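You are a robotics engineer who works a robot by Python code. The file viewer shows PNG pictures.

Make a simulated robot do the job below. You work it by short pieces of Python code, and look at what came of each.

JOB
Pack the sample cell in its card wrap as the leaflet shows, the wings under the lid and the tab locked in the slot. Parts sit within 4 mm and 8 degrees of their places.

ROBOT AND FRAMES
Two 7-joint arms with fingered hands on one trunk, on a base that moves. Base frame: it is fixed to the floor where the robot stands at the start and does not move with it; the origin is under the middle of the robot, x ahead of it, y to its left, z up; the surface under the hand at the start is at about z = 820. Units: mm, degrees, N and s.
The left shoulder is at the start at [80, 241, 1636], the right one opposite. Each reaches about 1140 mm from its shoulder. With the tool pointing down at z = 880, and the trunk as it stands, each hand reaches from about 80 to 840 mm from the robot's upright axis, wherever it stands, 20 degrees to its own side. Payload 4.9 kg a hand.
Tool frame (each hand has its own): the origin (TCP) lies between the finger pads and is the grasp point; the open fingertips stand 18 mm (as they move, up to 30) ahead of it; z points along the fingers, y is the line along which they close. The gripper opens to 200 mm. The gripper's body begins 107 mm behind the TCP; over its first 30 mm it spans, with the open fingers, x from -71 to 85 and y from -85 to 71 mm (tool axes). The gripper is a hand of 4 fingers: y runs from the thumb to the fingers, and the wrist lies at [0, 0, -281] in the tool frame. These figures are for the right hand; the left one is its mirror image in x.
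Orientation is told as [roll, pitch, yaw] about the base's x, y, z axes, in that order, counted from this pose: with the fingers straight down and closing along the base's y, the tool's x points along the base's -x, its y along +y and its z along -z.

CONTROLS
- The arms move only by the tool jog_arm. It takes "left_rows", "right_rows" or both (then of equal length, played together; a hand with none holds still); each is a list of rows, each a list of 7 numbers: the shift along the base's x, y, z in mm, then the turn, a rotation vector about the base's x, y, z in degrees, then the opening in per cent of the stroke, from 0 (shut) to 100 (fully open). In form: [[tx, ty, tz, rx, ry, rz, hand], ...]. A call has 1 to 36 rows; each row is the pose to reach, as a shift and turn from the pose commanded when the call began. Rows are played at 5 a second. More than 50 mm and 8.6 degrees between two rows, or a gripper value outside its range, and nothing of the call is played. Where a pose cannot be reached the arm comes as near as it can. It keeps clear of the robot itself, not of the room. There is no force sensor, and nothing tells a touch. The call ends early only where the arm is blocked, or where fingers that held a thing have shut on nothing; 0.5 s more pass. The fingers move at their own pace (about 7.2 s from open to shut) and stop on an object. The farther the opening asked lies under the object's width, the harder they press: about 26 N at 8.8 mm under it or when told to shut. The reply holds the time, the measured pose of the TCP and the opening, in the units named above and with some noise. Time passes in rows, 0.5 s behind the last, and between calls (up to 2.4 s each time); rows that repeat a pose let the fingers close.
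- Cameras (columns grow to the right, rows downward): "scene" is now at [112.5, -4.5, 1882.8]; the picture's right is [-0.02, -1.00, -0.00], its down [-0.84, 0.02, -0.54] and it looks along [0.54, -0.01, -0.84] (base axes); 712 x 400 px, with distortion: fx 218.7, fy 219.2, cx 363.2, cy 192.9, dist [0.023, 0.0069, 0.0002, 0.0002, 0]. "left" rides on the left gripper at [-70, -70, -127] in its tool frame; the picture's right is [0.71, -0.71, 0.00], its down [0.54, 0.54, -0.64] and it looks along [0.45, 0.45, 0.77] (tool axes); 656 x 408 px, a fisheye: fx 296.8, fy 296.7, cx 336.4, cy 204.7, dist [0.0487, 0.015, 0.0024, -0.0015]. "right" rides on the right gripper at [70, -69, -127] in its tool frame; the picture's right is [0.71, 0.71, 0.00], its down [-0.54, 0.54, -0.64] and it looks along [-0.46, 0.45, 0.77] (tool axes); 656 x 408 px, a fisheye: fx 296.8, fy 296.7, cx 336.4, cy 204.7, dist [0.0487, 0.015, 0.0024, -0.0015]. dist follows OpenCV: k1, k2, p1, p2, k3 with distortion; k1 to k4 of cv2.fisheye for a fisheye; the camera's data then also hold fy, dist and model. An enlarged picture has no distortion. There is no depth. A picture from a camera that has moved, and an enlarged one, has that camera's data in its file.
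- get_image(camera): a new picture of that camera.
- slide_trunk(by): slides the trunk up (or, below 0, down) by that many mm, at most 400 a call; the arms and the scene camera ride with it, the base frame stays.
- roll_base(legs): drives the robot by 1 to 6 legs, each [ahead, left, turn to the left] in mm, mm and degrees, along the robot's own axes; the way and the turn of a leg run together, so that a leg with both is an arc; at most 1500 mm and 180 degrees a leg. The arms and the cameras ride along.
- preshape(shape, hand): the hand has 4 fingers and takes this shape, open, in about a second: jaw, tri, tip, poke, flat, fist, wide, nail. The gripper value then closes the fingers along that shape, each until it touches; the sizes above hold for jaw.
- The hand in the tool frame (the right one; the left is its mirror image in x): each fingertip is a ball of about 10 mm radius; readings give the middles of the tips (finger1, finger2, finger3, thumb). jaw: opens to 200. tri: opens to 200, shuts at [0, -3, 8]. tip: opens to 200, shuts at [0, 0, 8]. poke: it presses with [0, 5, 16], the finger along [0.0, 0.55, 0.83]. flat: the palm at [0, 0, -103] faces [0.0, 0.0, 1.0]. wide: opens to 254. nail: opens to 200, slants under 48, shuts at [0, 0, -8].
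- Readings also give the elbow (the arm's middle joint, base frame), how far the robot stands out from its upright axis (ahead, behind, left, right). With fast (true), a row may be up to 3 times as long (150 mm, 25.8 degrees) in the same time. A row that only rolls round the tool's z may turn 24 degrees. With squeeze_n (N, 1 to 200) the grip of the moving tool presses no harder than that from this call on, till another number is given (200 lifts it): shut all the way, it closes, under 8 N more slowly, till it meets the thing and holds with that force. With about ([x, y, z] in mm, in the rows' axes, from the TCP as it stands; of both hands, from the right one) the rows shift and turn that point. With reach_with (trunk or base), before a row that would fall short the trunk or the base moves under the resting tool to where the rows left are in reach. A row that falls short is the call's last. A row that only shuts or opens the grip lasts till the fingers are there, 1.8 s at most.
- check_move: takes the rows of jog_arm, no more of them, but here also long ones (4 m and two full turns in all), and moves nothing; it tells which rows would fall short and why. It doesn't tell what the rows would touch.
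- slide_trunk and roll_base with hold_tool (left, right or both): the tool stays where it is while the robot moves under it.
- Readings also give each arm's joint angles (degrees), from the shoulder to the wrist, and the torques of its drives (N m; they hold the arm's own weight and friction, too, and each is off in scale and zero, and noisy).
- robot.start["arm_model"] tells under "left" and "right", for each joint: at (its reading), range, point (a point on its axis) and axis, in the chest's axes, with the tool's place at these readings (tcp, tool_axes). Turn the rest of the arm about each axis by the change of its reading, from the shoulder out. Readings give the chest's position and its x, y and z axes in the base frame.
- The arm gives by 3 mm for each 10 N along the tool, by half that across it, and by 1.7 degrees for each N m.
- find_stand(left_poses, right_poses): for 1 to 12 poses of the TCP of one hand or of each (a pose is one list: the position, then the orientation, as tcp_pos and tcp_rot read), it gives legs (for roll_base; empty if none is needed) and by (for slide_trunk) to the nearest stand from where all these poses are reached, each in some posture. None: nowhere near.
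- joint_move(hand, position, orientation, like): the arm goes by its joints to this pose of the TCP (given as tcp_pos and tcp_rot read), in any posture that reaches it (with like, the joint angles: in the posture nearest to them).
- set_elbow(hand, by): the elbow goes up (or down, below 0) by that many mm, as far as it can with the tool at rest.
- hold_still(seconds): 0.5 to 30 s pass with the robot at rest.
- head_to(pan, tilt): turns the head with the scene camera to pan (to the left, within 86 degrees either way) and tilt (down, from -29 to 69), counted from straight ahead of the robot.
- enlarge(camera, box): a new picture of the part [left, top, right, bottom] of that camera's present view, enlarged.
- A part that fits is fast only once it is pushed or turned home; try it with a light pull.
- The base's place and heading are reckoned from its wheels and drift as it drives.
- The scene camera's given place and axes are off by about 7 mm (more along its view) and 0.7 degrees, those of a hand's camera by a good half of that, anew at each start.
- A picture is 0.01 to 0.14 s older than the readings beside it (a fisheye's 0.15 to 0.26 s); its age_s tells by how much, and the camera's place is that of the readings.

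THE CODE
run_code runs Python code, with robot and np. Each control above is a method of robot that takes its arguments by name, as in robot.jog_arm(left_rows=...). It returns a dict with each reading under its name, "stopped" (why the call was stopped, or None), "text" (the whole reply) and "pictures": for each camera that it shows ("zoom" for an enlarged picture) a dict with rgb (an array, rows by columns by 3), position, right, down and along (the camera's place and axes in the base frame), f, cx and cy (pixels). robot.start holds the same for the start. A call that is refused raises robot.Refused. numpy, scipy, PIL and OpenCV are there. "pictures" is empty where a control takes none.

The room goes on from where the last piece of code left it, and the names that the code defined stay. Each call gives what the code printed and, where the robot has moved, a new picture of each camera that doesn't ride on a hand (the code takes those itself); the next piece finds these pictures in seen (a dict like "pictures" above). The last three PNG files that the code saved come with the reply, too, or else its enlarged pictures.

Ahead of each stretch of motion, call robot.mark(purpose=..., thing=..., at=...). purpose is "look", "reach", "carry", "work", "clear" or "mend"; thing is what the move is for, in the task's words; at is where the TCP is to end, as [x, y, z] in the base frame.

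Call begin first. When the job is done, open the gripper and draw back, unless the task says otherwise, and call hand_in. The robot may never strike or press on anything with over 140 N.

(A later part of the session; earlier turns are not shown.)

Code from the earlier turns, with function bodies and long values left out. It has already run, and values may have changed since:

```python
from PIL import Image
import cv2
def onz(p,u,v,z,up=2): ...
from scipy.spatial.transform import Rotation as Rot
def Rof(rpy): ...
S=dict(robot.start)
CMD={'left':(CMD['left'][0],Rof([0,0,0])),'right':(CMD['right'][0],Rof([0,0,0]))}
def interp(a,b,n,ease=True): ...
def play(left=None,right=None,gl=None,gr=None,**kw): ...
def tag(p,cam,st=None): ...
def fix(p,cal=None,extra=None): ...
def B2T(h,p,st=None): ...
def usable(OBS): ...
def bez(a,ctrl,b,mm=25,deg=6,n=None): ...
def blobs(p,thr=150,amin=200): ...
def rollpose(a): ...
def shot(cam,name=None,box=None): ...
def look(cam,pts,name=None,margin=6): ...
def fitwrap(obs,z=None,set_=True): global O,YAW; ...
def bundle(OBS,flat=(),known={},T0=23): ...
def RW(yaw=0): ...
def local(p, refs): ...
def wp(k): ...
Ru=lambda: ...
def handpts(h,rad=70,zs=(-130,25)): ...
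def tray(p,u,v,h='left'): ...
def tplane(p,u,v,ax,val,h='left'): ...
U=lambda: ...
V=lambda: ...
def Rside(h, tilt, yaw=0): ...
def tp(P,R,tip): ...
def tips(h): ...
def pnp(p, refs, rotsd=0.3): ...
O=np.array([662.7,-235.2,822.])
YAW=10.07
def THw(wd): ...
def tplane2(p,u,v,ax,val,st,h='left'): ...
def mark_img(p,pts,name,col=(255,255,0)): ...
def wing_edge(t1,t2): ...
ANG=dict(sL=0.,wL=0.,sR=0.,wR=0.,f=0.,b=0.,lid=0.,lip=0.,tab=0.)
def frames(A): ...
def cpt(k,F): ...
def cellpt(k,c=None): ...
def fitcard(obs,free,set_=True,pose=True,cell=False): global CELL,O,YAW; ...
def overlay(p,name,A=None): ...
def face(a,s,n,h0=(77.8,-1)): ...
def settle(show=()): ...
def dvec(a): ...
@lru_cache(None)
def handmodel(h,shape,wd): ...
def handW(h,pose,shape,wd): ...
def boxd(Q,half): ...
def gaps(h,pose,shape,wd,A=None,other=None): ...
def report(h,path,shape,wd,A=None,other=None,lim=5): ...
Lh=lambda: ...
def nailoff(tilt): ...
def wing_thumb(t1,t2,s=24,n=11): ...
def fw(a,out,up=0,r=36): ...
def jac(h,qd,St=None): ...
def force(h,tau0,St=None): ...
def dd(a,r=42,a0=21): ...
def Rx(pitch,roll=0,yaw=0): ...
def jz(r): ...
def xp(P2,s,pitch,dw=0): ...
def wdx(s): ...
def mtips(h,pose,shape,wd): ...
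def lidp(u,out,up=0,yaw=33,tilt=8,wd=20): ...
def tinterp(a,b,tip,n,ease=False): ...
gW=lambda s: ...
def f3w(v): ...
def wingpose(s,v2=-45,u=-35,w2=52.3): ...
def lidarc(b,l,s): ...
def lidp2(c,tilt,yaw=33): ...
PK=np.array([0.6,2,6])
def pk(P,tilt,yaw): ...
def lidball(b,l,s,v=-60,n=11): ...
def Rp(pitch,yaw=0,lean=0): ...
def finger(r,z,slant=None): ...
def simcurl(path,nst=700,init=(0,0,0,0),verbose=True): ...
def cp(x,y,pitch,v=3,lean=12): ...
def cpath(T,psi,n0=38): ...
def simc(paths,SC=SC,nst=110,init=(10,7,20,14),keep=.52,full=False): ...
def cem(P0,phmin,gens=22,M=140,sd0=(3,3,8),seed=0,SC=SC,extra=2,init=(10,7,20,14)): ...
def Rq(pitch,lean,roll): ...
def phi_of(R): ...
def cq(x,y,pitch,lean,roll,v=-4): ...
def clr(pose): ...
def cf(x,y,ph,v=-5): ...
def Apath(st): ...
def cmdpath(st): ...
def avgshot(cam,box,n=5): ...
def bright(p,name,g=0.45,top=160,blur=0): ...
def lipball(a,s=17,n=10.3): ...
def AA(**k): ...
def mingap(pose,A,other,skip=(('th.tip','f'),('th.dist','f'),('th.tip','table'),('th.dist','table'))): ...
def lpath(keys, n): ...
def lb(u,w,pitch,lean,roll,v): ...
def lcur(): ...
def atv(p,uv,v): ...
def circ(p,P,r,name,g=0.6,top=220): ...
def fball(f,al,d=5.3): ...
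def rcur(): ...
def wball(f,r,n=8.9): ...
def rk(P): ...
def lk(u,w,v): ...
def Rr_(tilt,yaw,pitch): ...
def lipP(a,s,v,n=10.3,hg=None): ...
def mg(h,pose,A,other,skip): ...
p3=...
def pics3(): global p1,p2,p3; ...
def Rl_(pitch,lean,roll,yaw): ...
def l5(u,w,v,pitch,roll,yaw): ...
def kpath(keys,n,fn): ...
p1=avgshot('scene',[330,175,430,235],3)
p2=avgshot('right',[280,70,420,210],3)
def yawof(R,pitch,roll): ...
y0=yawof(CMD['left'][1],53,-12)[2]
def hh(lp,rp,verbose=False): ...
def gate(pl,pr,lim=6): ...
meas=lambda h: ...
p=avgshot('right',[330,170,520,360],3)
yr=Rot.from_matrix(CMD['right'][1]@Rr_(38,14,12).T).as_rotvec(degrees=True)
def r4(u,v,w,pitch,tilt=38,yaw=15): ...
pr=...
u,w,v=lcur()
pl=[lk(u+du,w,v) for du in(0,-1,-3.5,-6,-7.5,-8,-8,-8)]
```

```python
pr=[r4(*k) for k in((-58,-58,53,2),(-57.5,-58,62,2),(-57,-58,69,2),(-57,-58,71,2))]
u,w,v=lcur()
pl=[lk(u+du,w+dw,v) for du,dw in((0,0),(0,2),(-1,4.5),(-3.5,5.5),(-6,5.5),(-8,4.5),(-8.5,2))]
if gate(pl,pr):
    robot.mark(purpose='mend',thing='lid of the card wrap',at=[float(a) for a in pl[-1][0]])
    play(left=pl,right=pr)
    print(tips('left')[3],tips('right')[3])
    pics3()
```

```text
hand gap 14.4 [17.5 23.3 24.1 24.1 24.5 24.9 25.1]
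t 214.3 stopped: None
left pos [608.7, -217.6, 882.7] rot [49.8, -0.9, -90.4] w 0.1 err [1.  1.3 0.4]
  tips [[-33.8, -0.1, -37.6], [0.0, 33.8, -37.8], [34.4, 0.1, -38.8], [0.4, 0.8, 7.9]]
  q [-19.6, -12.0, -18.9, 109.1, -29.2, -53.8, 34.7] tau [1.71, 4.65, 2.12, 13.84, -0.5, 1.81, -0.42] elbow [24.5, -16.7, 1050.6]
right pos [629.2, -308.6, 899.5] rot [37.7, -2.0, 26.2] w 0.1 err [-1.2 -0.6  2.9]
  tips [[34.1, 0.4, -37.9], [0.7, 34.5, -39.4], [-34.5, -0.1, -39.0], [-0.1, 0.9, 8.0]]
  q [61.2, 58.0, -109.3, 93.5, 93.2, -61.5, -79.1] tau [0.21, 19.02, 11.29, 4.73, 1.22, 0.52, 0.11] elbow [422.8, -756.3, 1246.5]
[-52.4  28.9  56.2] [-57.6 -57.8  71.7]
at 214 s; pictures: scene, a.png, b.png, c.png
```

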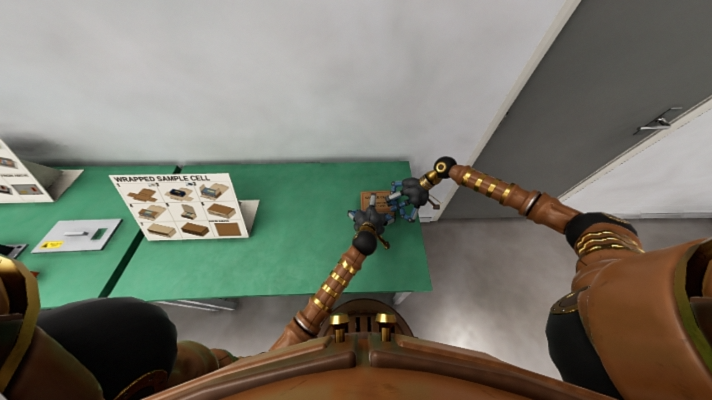

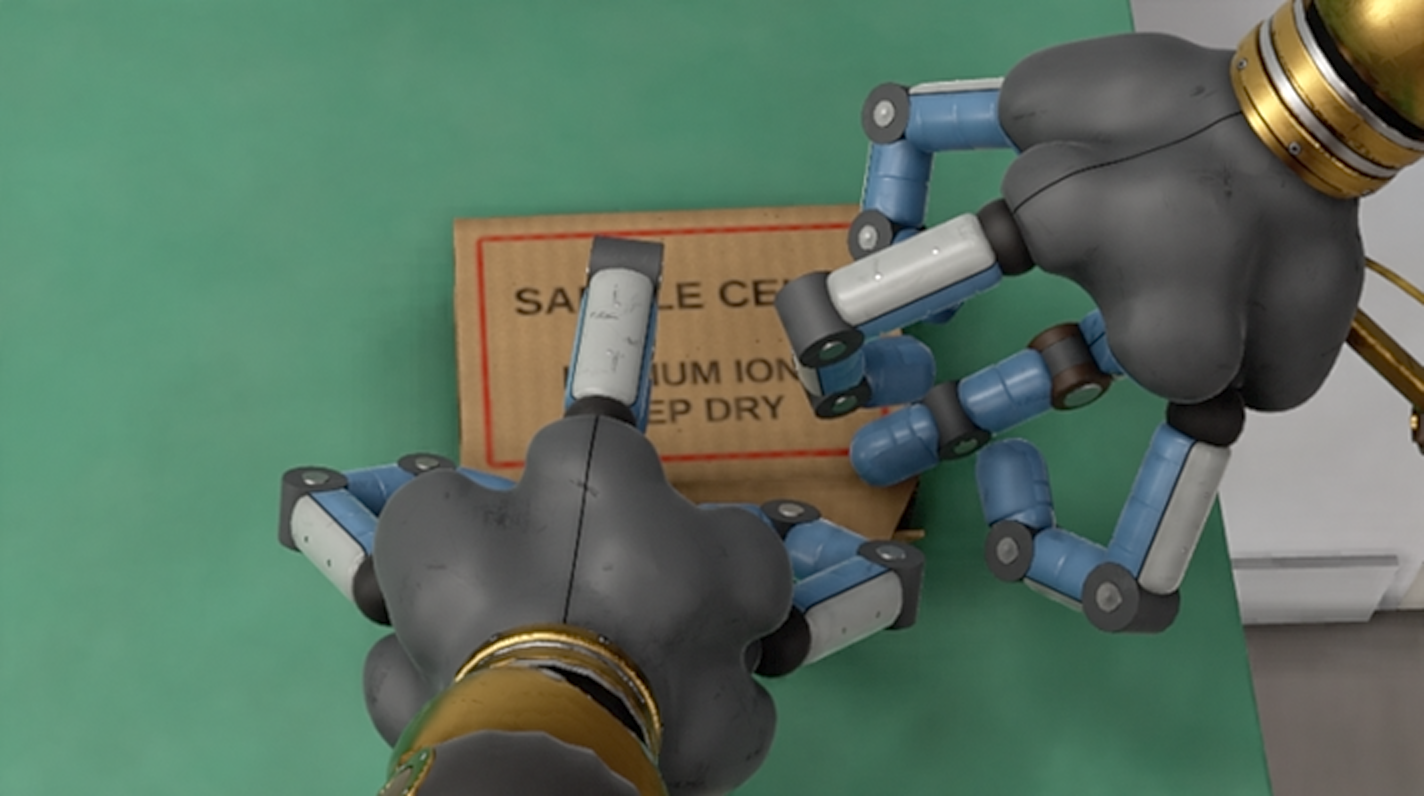

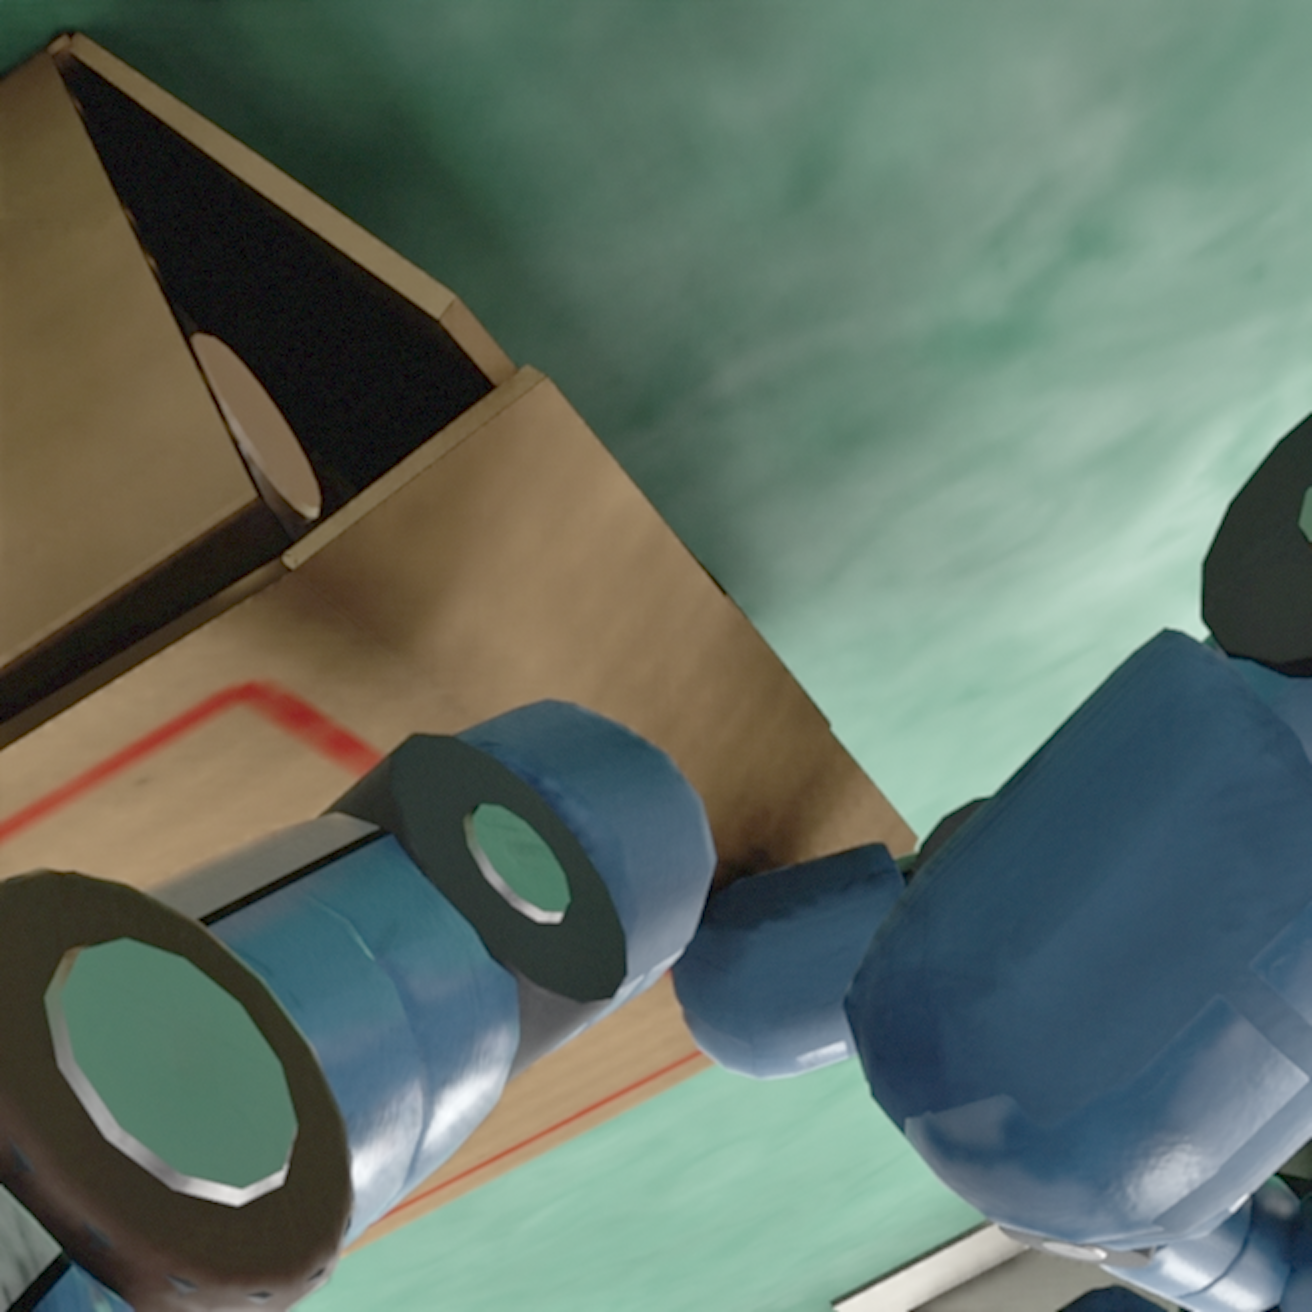

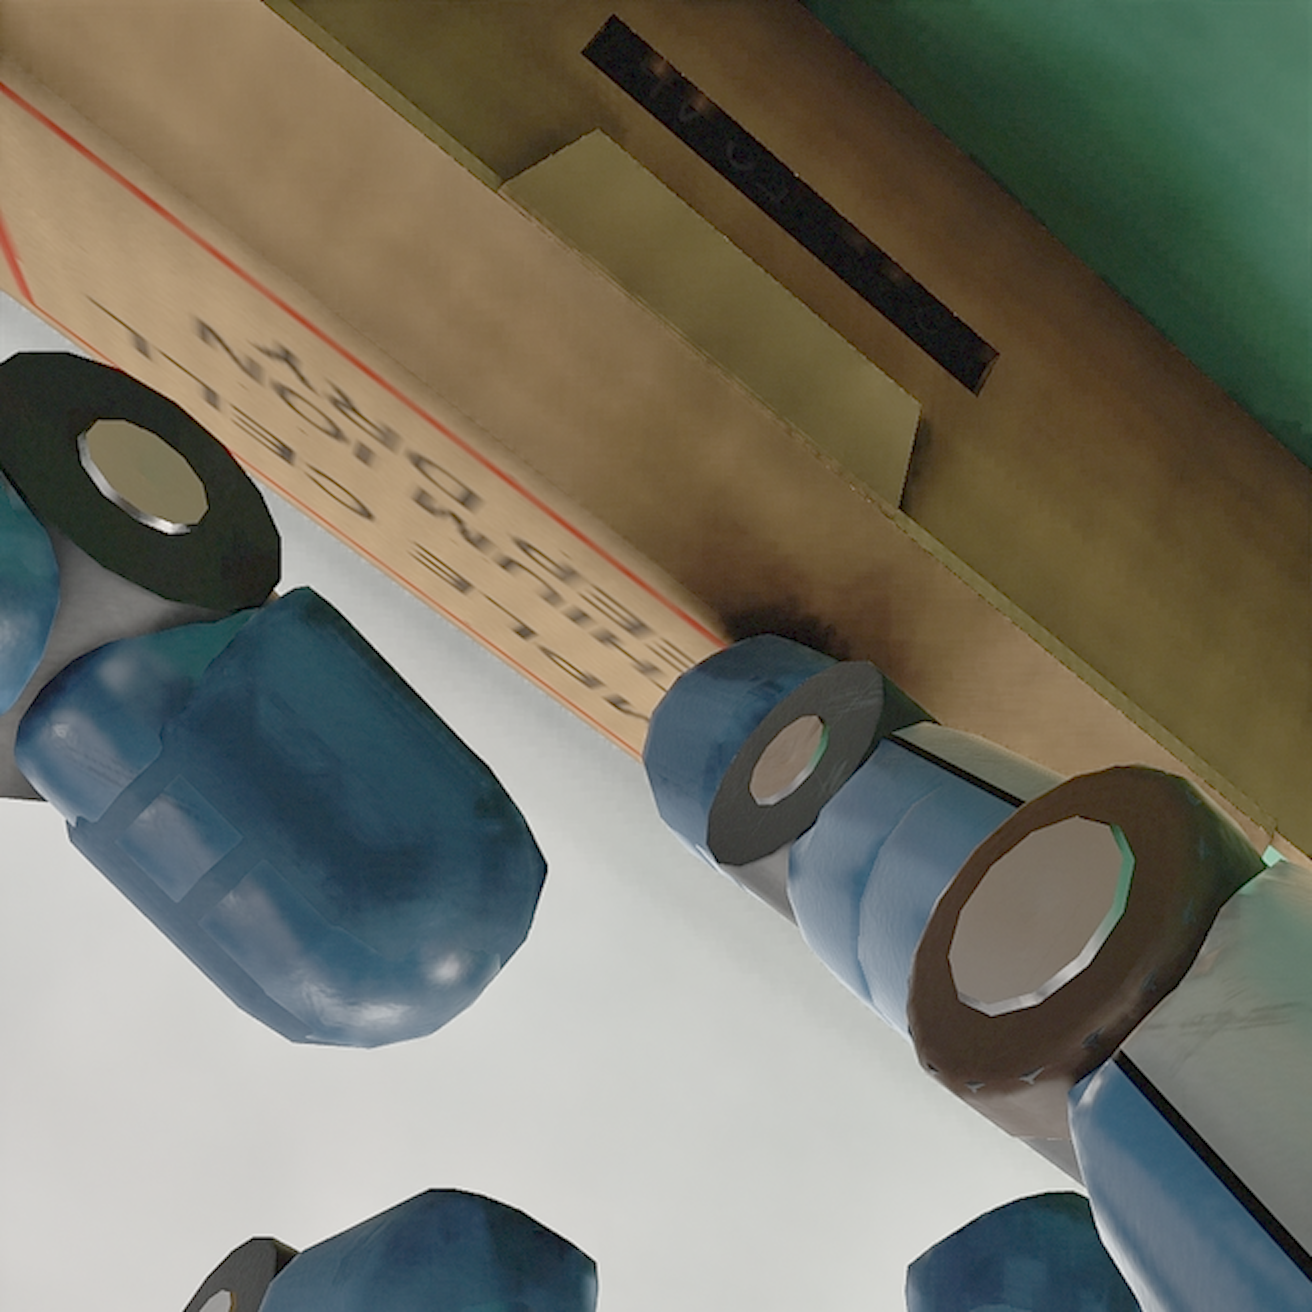

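```python
obs=[('lipR-',p1,(891,537)),('backL-',p1,(453,219)),('fR.',p1,(923,533)),('lidR-',p1,(918,476)),
('lidR.',p2,(288,561)),('lipR.',p2,(537,372)),('bFR.',p2,(66,45)),('fR.',p2,(448,311)),('sRf-',p2,(257,495)),('tabL0-',p2,(830,725)),('lipL-',p2,(917,838)),
('slot2-',p3,(614,14)),('slot1-',p3,(581,52)),('slot3-',p3,(1000,355)),('slot4-',p3,(977,395)),('tabR-',p3,(597,128)),('tabR0-',p3,(497,190)),('tabL0-',p3,(898,516)),('tabL-',p3,(920,405))]
fitcard(obs,['f','b','lid','lip','tab','sR'],set_=True)
F=frames(ANG)
for k in('fL.','lidL.','lipL.','tabL.'): print(k,cpt(k,F))
hu=cpt('lidL.',F)[0]
ur=hu-2.7
pr=[r4(ur,-58,w,2) for w in(64,56,49,44,42)]
u,w,v=lcur(); y0=yawof(CMD['left'][1],49,-12)[2]
pl=[CMD['left']]*2+kpath([(0,u,w,v,49,-12,y0),(1,u-5,60,v,49,-12,y0),(2,-72,60,27,50,-12,y0),(3,-87,50,23,51,-12,y0),(4,-91,38,18,52,-12,y0),(5,-89,31,14,53,-12,y0),(6,-85,29.5,12,53,-12,y0)],6,l5)
report('left',pl[2:],'poke',20,None,None,lim=4)
if -56.5<hu<-50 and gate(pl,pr,10):
    robot.mark(purpose='mend',thing='tab of the lid',at=[float(a) for a in pl[-1][0]])
    play(left=pl,right=pr)
    print(tips('left')[3],tips('right')[3]); tauL0=np.array(S['left_joint torques'])
    pics3()
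```

```text
pose d [-0.6 -0.  -0.4] cell [ 3.6  0.2 -0.3] {'f': (66.1, 0.5), 'b': (82.6, 0.4), 'lid': (95.6, 0.5), 'lip': (28.2, 1.2), 'tab': (84.4, 2.8), 'sR': (93.9, 0.9)} cam shifts {('scene', 214.3): array([ 0.1, -0.4, -0. ]), ('right', 214.3): array([ 0.7,  2.3, -1.3]), ('left', 214.3): array([-1.3,  0.5, -3.1])} worst lipR- 3.0
fL. [-70.5  77.1  37.9]
lidL. [-52.2  77.5  47.4]
lipL. [-72.6  65.6  37.3]
tabL. [-69.4  17.2  28.7]
left th.tip-tab 4.0@5
hand gap 25.1 [25.2 26.4 24.4 29.7 31.8 30.2 27.1 23.6]
t 216.4 stopped: None
left pos [577.0, -238.4, 856.2] rot [53.6, -0.4, -89.9] w 0.1 err [-0.7  1.2 -1.2]
  tips [[-33.8, -0.1, -37.6], [0.0, 33.8, -37.8], [34.4, 0.1, -38.8], [-0.2, 0.8, 7.2]]
  q [-22.2, -14.9, -20.8, 105.5, -40.5, -48.3, 46.3] tau [2.36, 3.64, 2.46, 14.42, -0.86, 1.75, -0.43] elbow [4.3, -9.8, 1052.9]
right pos [632.0, -309.6, 873.6] rot [37.9, -2.2, 25.6] w 0.1 err [ 0.7 -2.2  6. ]
  tips [[34.1, 0.4, -37.9], [0.7, 34.5, -39.4], [-34.5, -0.1, -39.0], [-0.1, 5.3, 4.4]]
  q [60.9, 55.8, -109.5, 90.1, 92.8, -60.8, -81.6] tau [0.54, 17.12, 6.04, 0.79, -0.83, 0.21, 0.15] elbow [419.9, -747.0, 1233.9]
[-87.4  13.7  30.6] [-54.5 -58.5  51.4]
at 216 s; pictures: scene, a.png, b.png, c.png
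```

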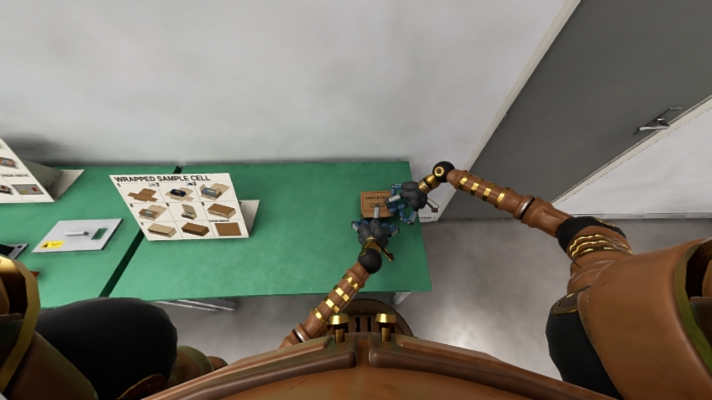

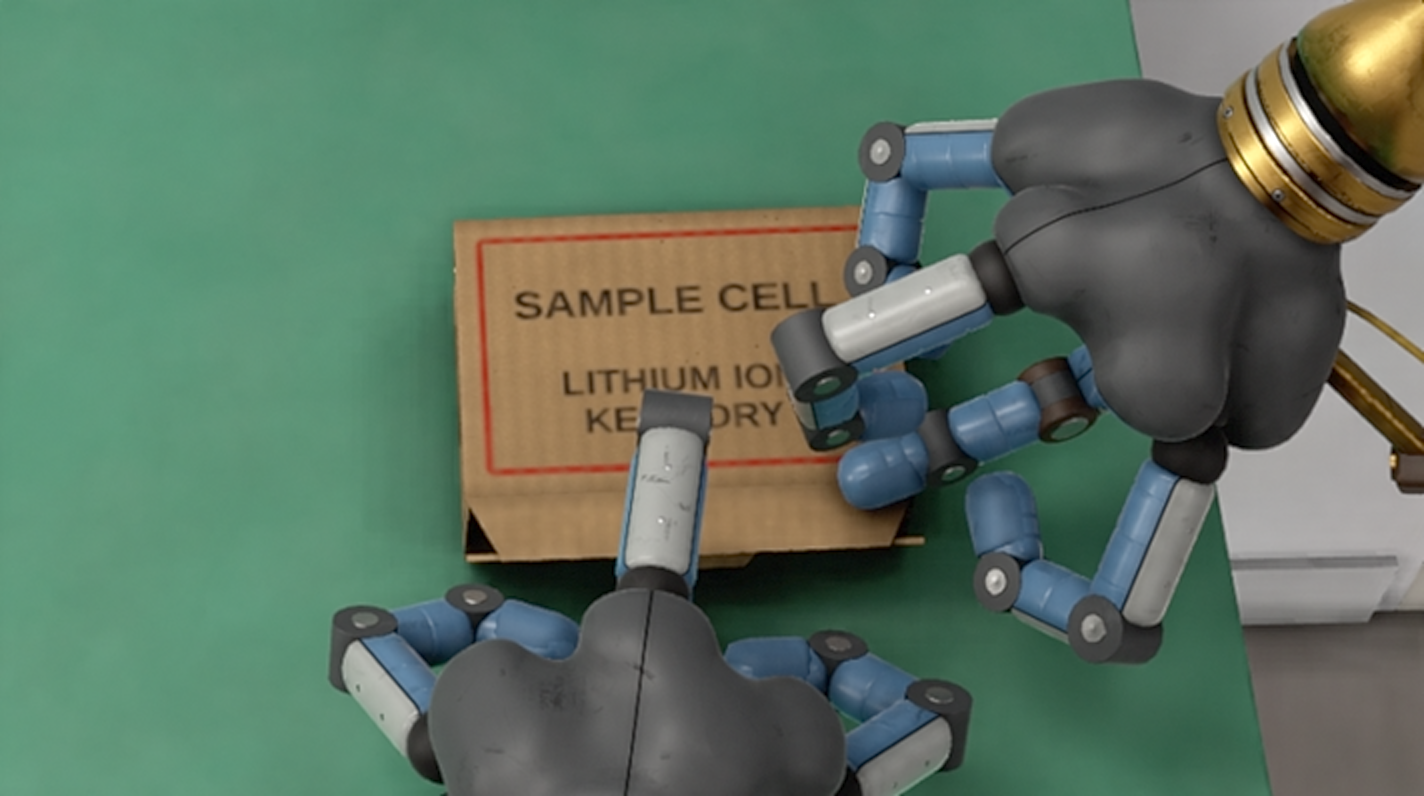

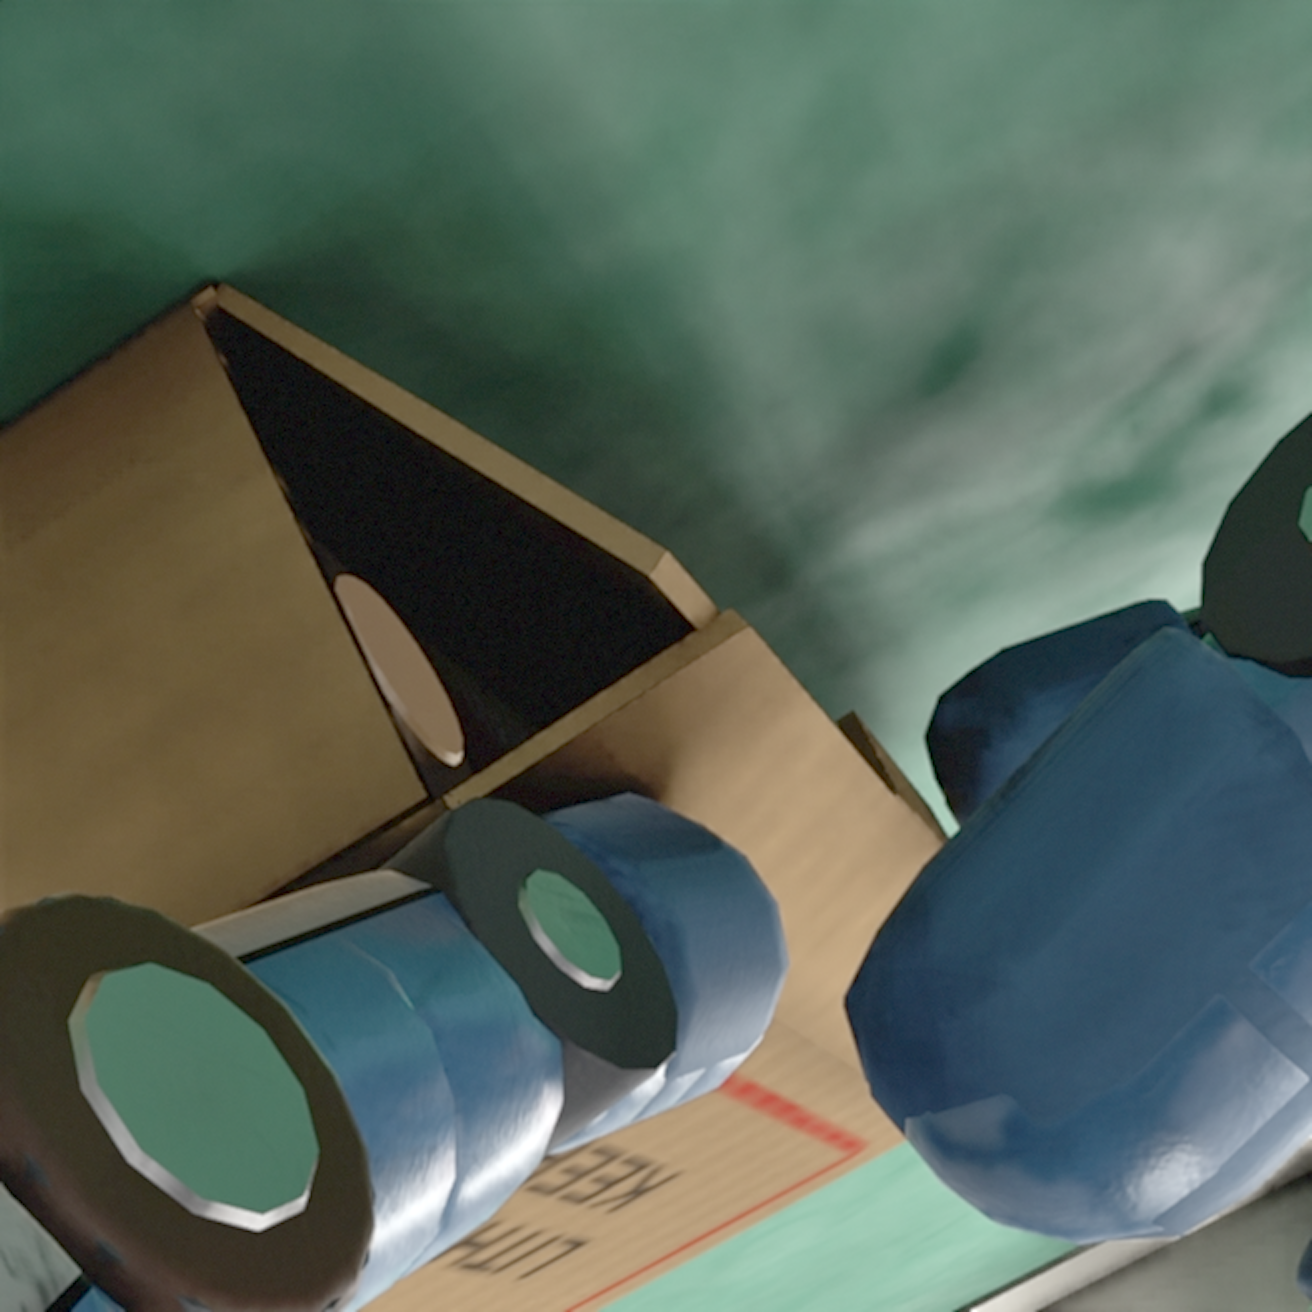

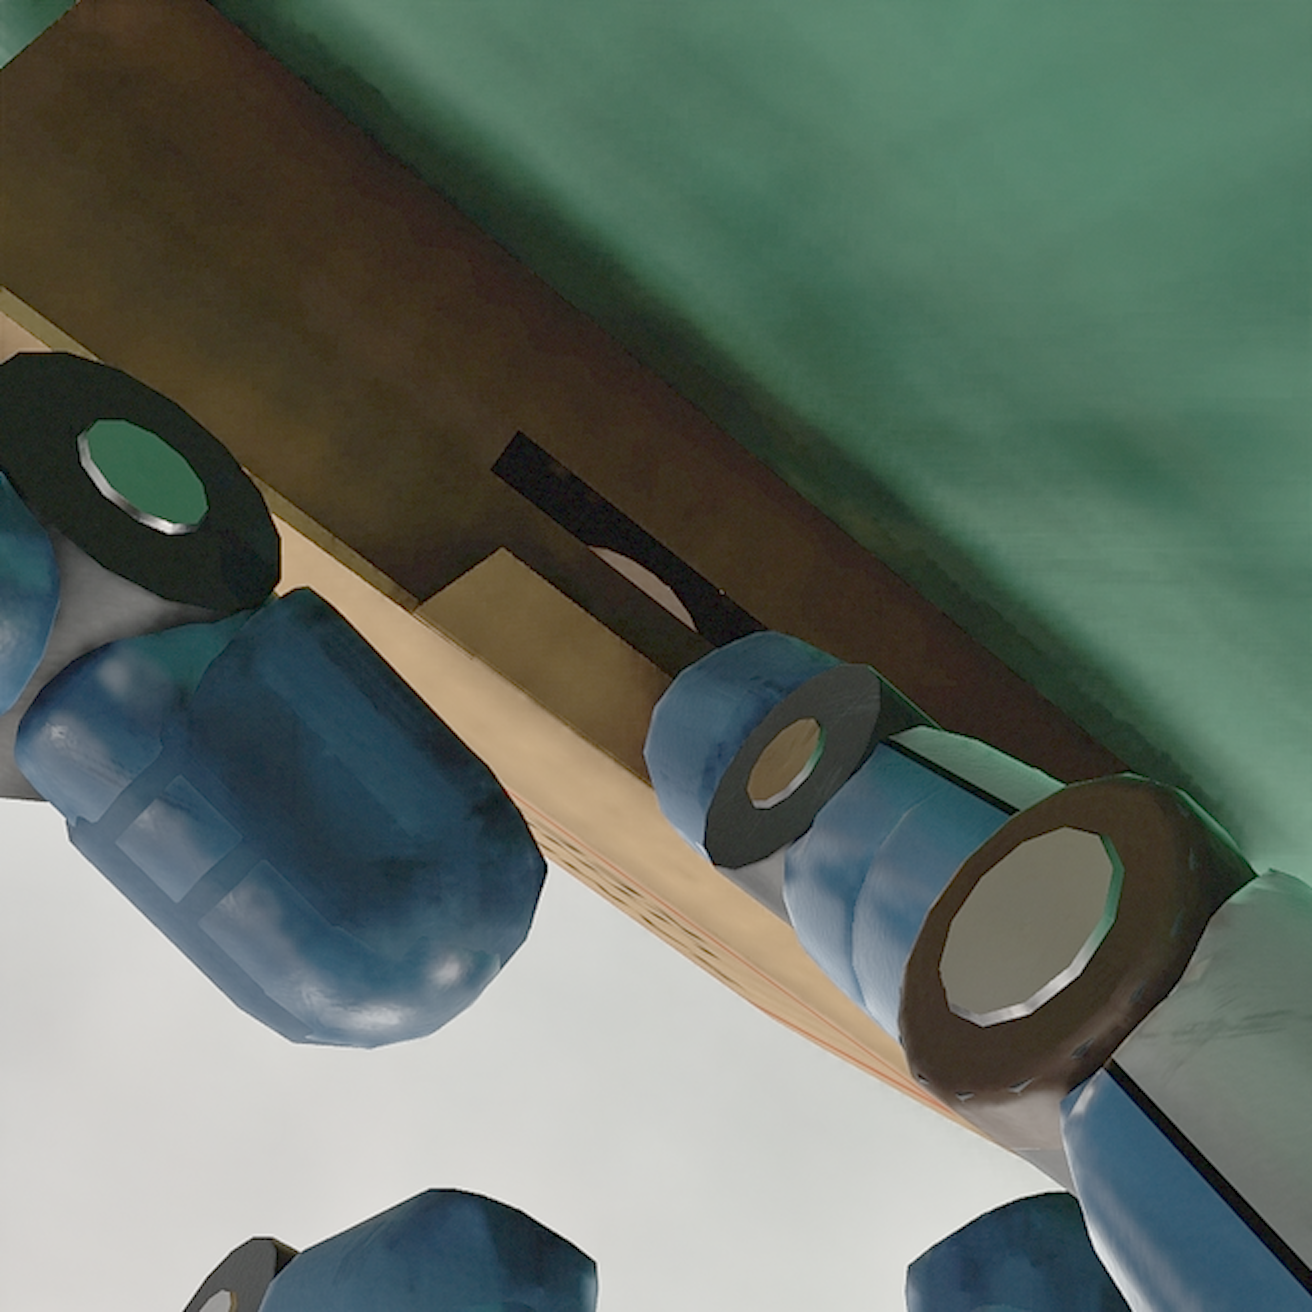

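```python
RL=CMD['left'][1]
pl=[lk(u,w,11.5) for u,w in((-81.5,29.8),(-78,29.5),(-74.3,29.3),(-70.5,29.3),(-67,29.8))]
if gate(pl,None,10):
    robot.mark(purpose='mend',thing='tab of the lid',at=[float(a) for a in pl[-1][0]])
    play(left=pl)
    print(tips('left')[3],tips('right')[3],force('left',tauL0))
    pics3()
```

```text
hand gap 23.6 [21.7 20.5 19.6 18.9 18.6]
t 217.9 stopped: None
left pos [593.9, -234.8, 857.2] rot [53.5, -0.4, -89.9] w 0.1 err [-1.6  1.9 -0.5]
  tips [[-33.8, -0.1, -37.6], [0.0, 33.8, -37.8], [34.4, 0.1, -38.8], [0.2, -2.1, 9.0]]
  q [-21.9, -13.2, -20.2, 104.4, -38.7, -48.3, 44.8] tau [3.72, 9.42, 4.72, 15.82, -1.77, 2.96, -0.48] elbow [16.5, -12.2, 1052.6]
[-70.3  14.5  28.2] [-54.4 -57.2  52.4] (array([ 9.2, -2.3, -0.2]), array([-0.5, -0. ,  0.2, -0.2, -0.2,  0. , -0. ]))
at 218 s; pictures: scene, a.png, b.png, c.png
```

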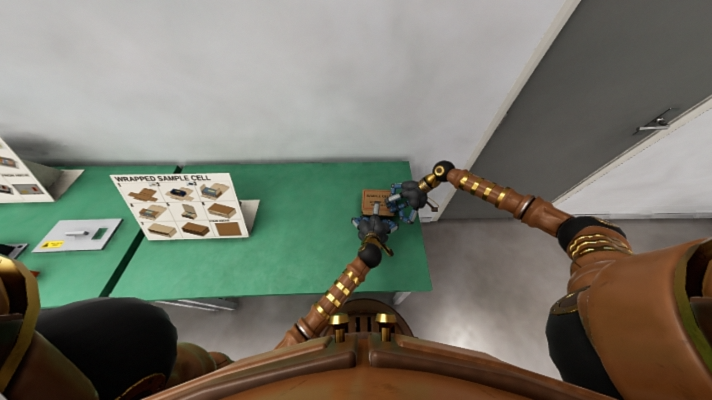

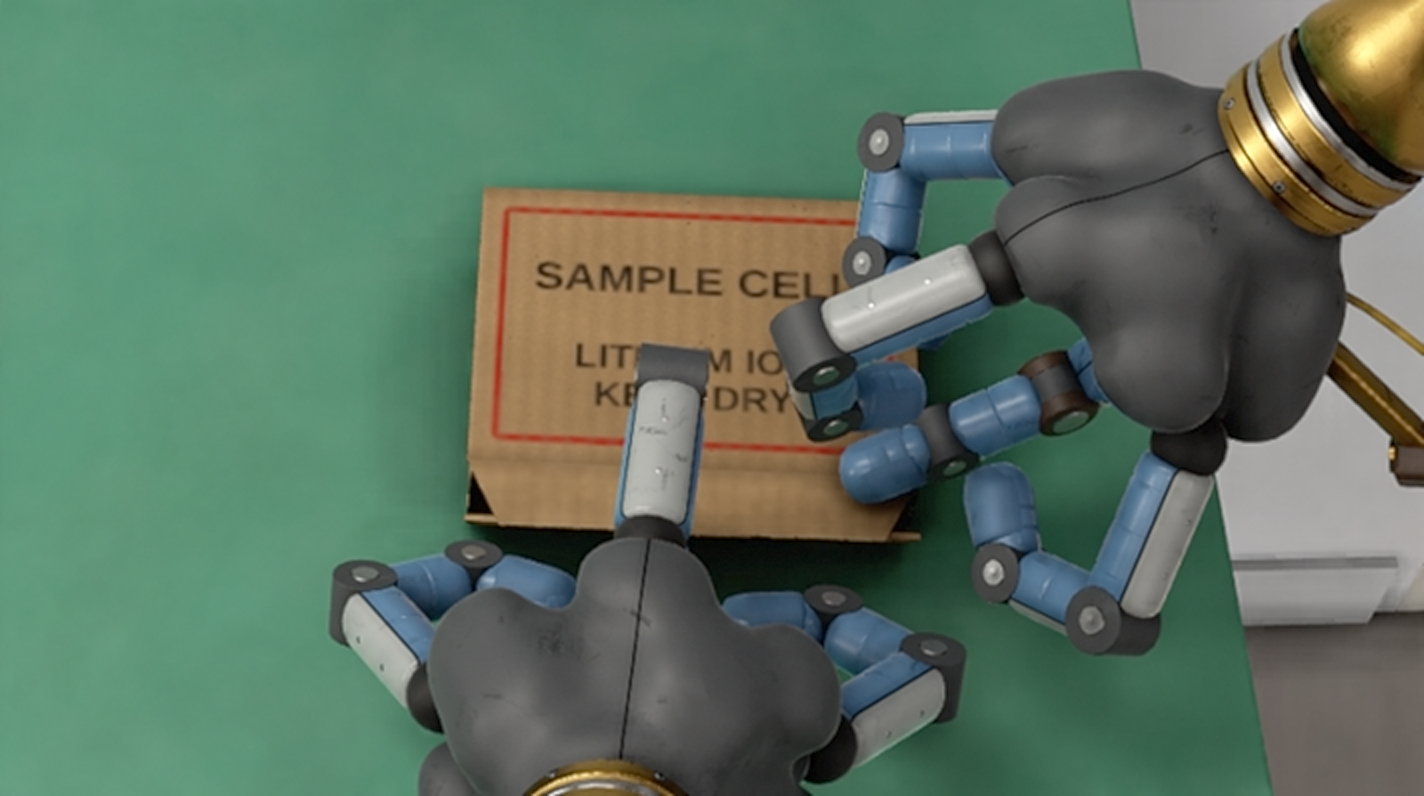

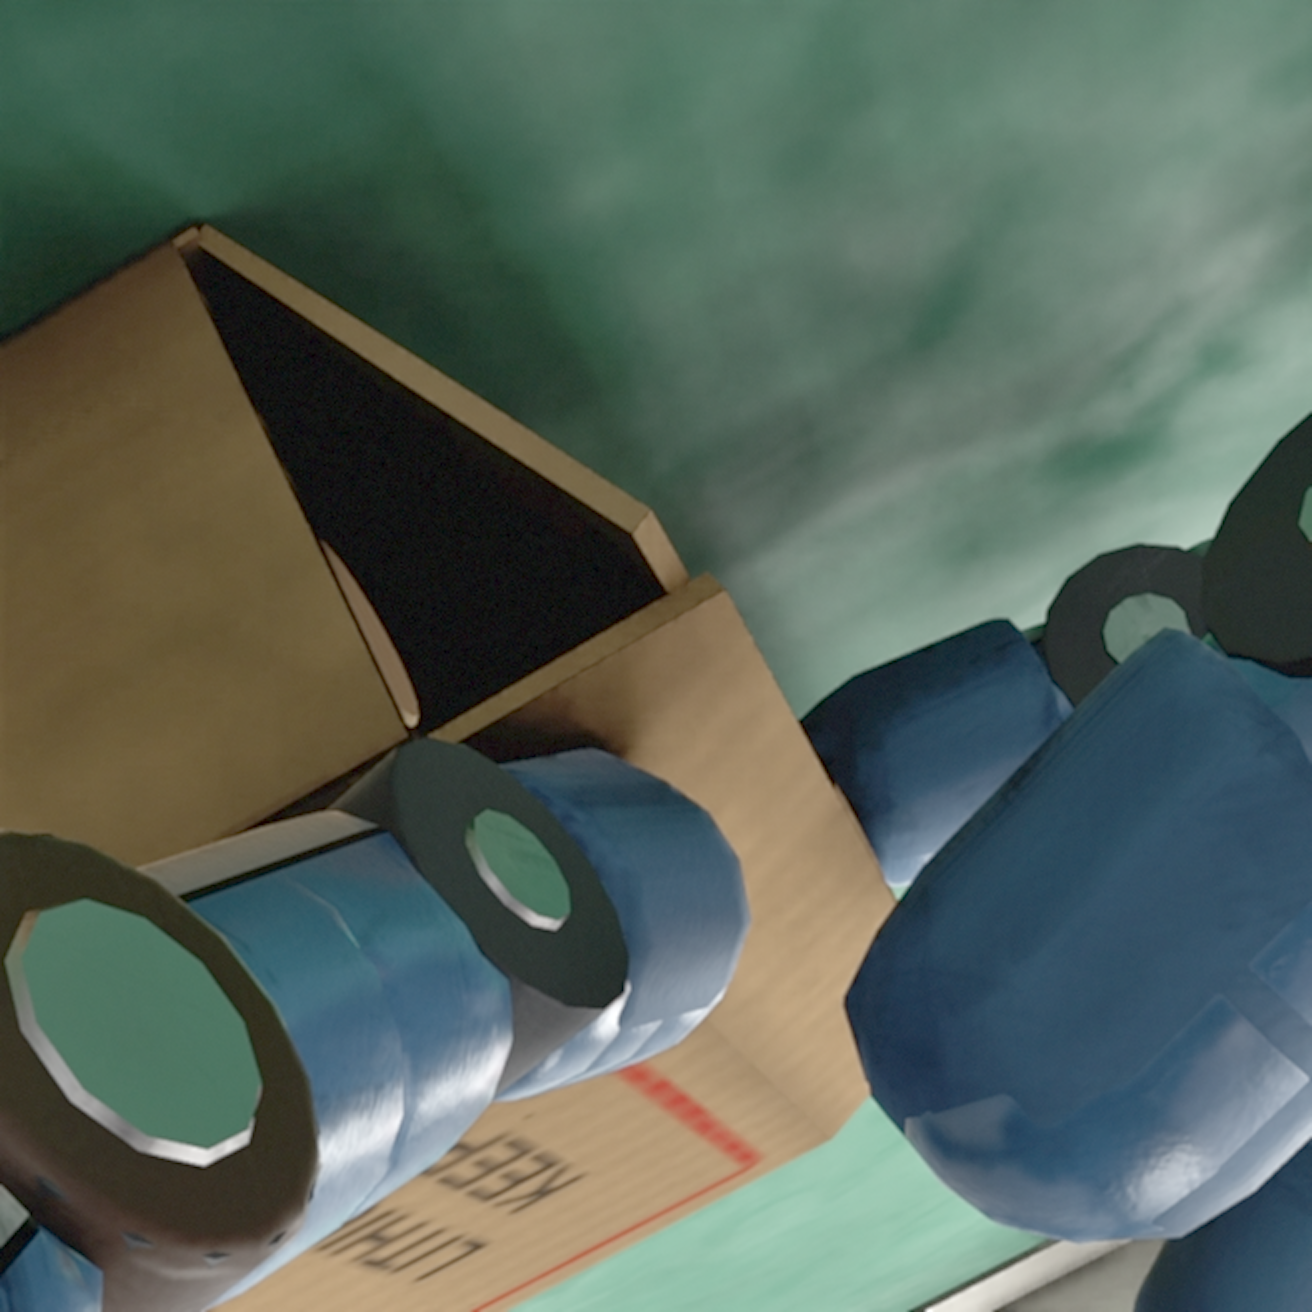

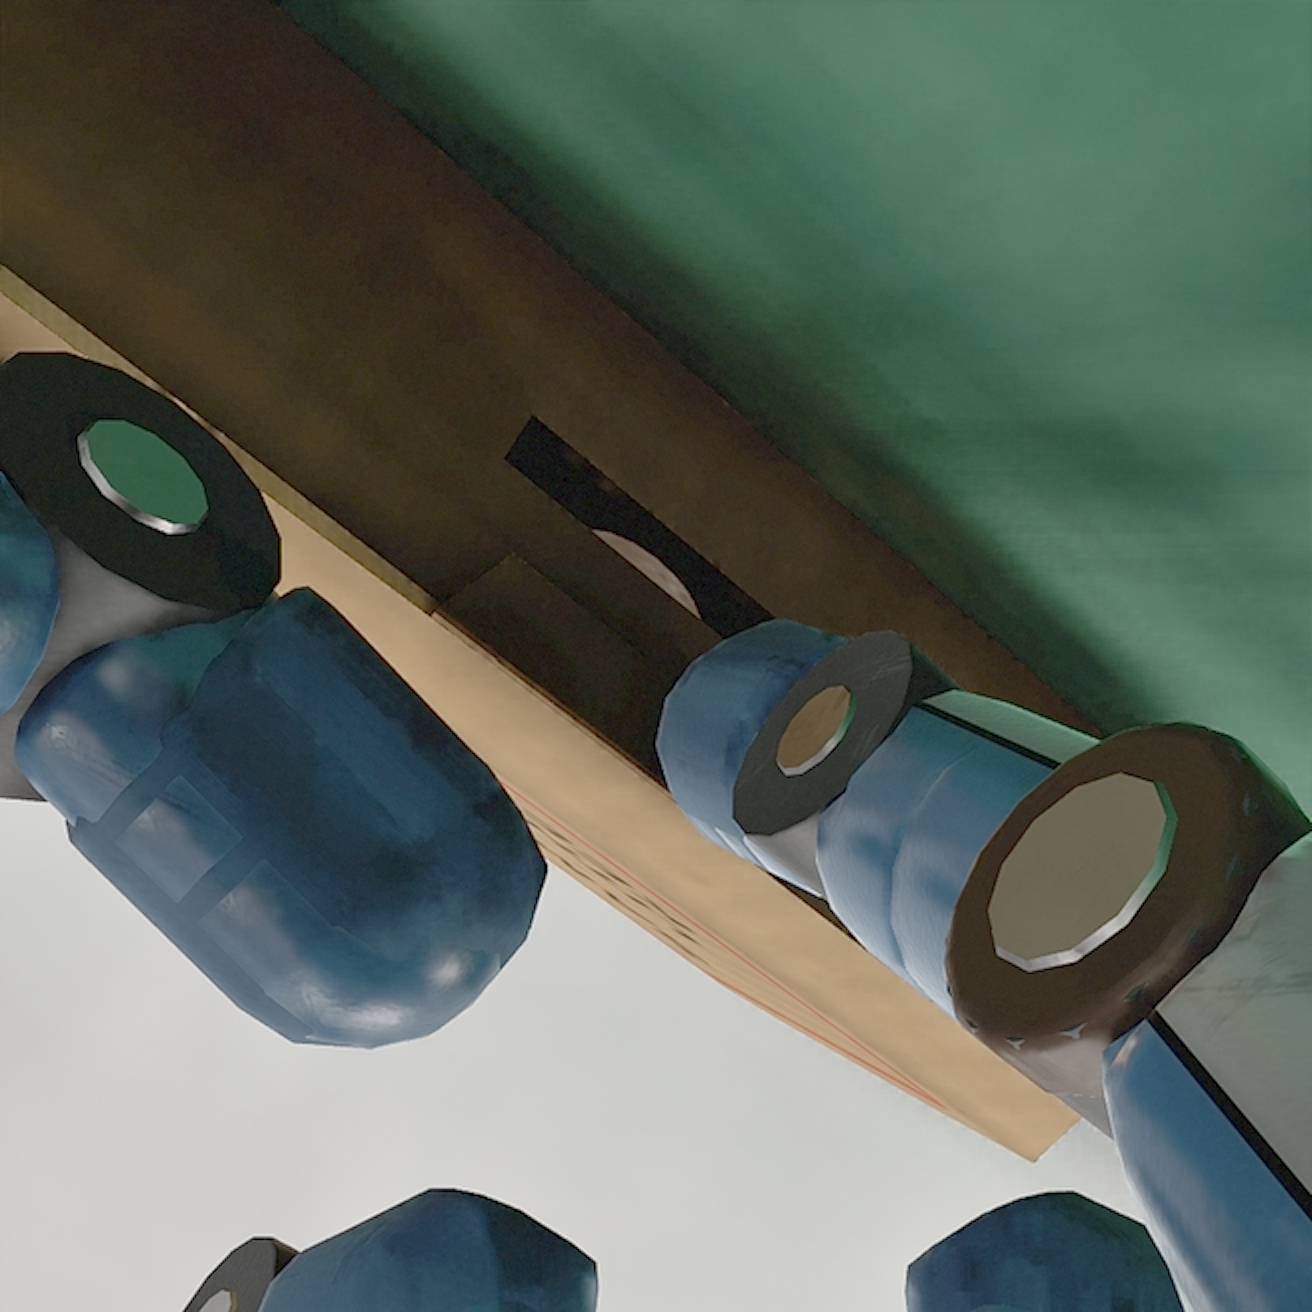

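```python
obs=[('lidL-',p1,(468,458)),('lipL-',p1,(498,524)),('lipR-',p1,(886,541)),('backL-',p1,(484,187)),('fL.',p1,(466,517)),('fR.',p1,(921,537)),
('lidL-',p2,(831,1139)),('lipR.',p2,(715,581)),('bFR.',p2,(195,237)),('fR.',p2,(642,521)),
('slot2-',p3,(533,415)),('slot1-',p3,(502,458)),('tabR-',p3,(511,553)),('tabR0-',p3,(432,614)),('lidL-',p3,(1033,1161))]
fitcard(obs,['f','b','lid','lip','tab'],set_=True)
F=frames(ANG)
for k in('fL.','lidL.','lipL.','tabL.'): print(k,cpt(k,F))
print(O,YAW,tips('left')[3],tips('right')[3],lcur(),rcur())
print([ (n,globals()[n]) for n in ('O0','YAW0','O_0') if n in globals()])
p0=robot.start['pictures']['scene']; Image.fromarray(cv2.resize(np.asarray(p0['rgb'])[150:260,300:460],None,fx=8,fy=8,interpolation=cv2.INTER_CUBIC)).save('a.png')
```

```text
pose d [ 6.7 -5.2 -4.9] cell [ 3.6  0.2 -0.3] {'f': (63.7, 0.5), 'b': (82.8, 0.5), 'lid': (97.6, 0.6), 'lip': (14.9, 1.0), 'tab': (103.6, 4.4)} cam shifts {('scene', 217.9): array([ 0.1, -0.7, -0. ]), ('right', 217.9): array([ 0.4,  3.2, -0. ]), ('left', 217.9): array([-0.7,  1.4, -0.7])} worst fR. 1.8
fL. [-72.1  77.1  37.2]
lidL. [-52.5  77.5  43.1]
lipL. [-74.4  65.6  37. ]
tabL. [-70.   17.2  29. ]
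[ 679.3 -239.6  822. ] 5.915543856006127 [-78.5  13.1  28.2] [-56.5 -56.9  52.4] (np.float64(-74.90050996730524), np.float64(29.8), np.float64(10.284556683544526)) [-56.9 -57.8  42. ]
[]
at 218 s; pictures: a.png
```

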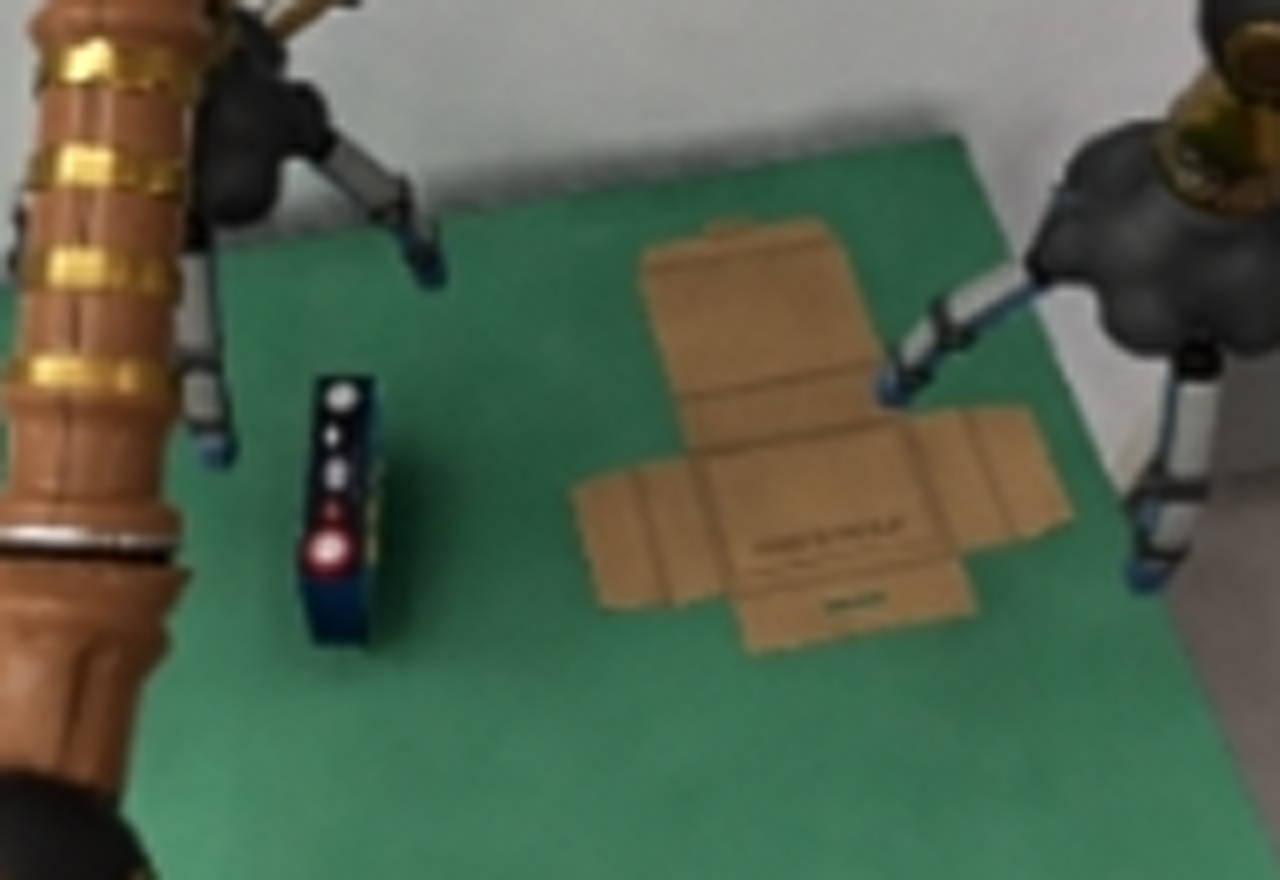

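```python
q0=dict(p0); 
try:
    q0=tag(dict(p0),'scene'); print({k:(v if k!='rgb' else 0) for k,v in q0.items()}); q0=fix(q0)
except Exception as e: print('e',e)
pts=[onz(q0,300+(x+.5)/8-.5,150+(y+.5)/8-.5,822,up=1) for x,y in((693,456),(903,419),(953,557),(731,597))]
print(np.round(pts,1)); Ostart=np.mean(pts,0); d=(pts[0]-pts[1]+pts[3]-pts[2]); YAWstart=np.degrees(np.arctan2(-d[0],d[1])); print(Ostart,YAWstart,O-Ostart,YAW-YAWstart)
```

```text
{'position': array([ 112.5,   -4.5, 1882.8]), 'right': array([-0., -1., -0.]), 'down': array([-0.8,  0. , -0.5]), 'along': array([ 0.5, -0. , -0.8]), 'f': 218.7, 'cx': 363.2, 'cy': 192.9, 'fy': 219.2, 'dist': array([0., 0., 0., 0., 0.]), 'model': 'radial', 'age_s': 0.073, 'rgb': 0, 'cam': 'scene', 'shot': ('scene', 217.9), 'Rm': array([[-0. , -0.8,  0.5],
       [-1. ,  0. , -0. ],
       [-0. , -0.5, -0.8]])}
[[ 700.8 -140.9  822. ]
 [ 727.  -289.7  822. ]
 [ 620.4 -307.6  822. ]
 [ 594.6 -157.5  822. ]]
[ 660.7 -223.9  822. ] 9.880963194056319 [ 18.6 -15.6   0. ] -3.965419338050192
at 218 s; pictures: none, as the robot has not moved
```

```python
pl=[lk(u,w,10.3) for u,w in((-75.5,32),(-75.5,34.5),(-74.5,36),(-72,36))]
if gate(pl,None,10):
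    robot.mark(purpose='mend',thing='tab of the lid',at=[float(a) for a in pl[-1][0]])
    play(left=pl)
    print(tips('left')[3],tips('right')[3],force('left',tauL0))
    pics3()
```

```text
hand gap 18.6 [18.5 18.5 18.3 17.4]
t 219.2 stopped: None
left pos [595.9, -235.0, 861.1] rot [53.4, -0.3, -89.9] w 0.1 err [-2.5  1.4 -2.8]
  tips [[-33.8, -0.1, -37.6], [0.0, 33.8, -37.8], [34.4, 0.1, -38.8], [-0.3, -3.3, 9.2]]
  q [-21.9, -12.9, -20.2, 104.8, -38.1, -49.0, 44.2] tau [3.11, 8.81, 3.8, 17.14, -2.27, 3.8, -0.48] elbow [20.9, -15.6, 1054.5]
[-77.1  12.2  31. ] [-55.3 -58.7  51.5] (array([ 7. , -1.6,  3.2]), array([-0.4, -1.1,  0.2, -0.5, -0.6,  0.5, -0. ]))
at 219 s; pictures: scene, a.png, b.png, c.png
```

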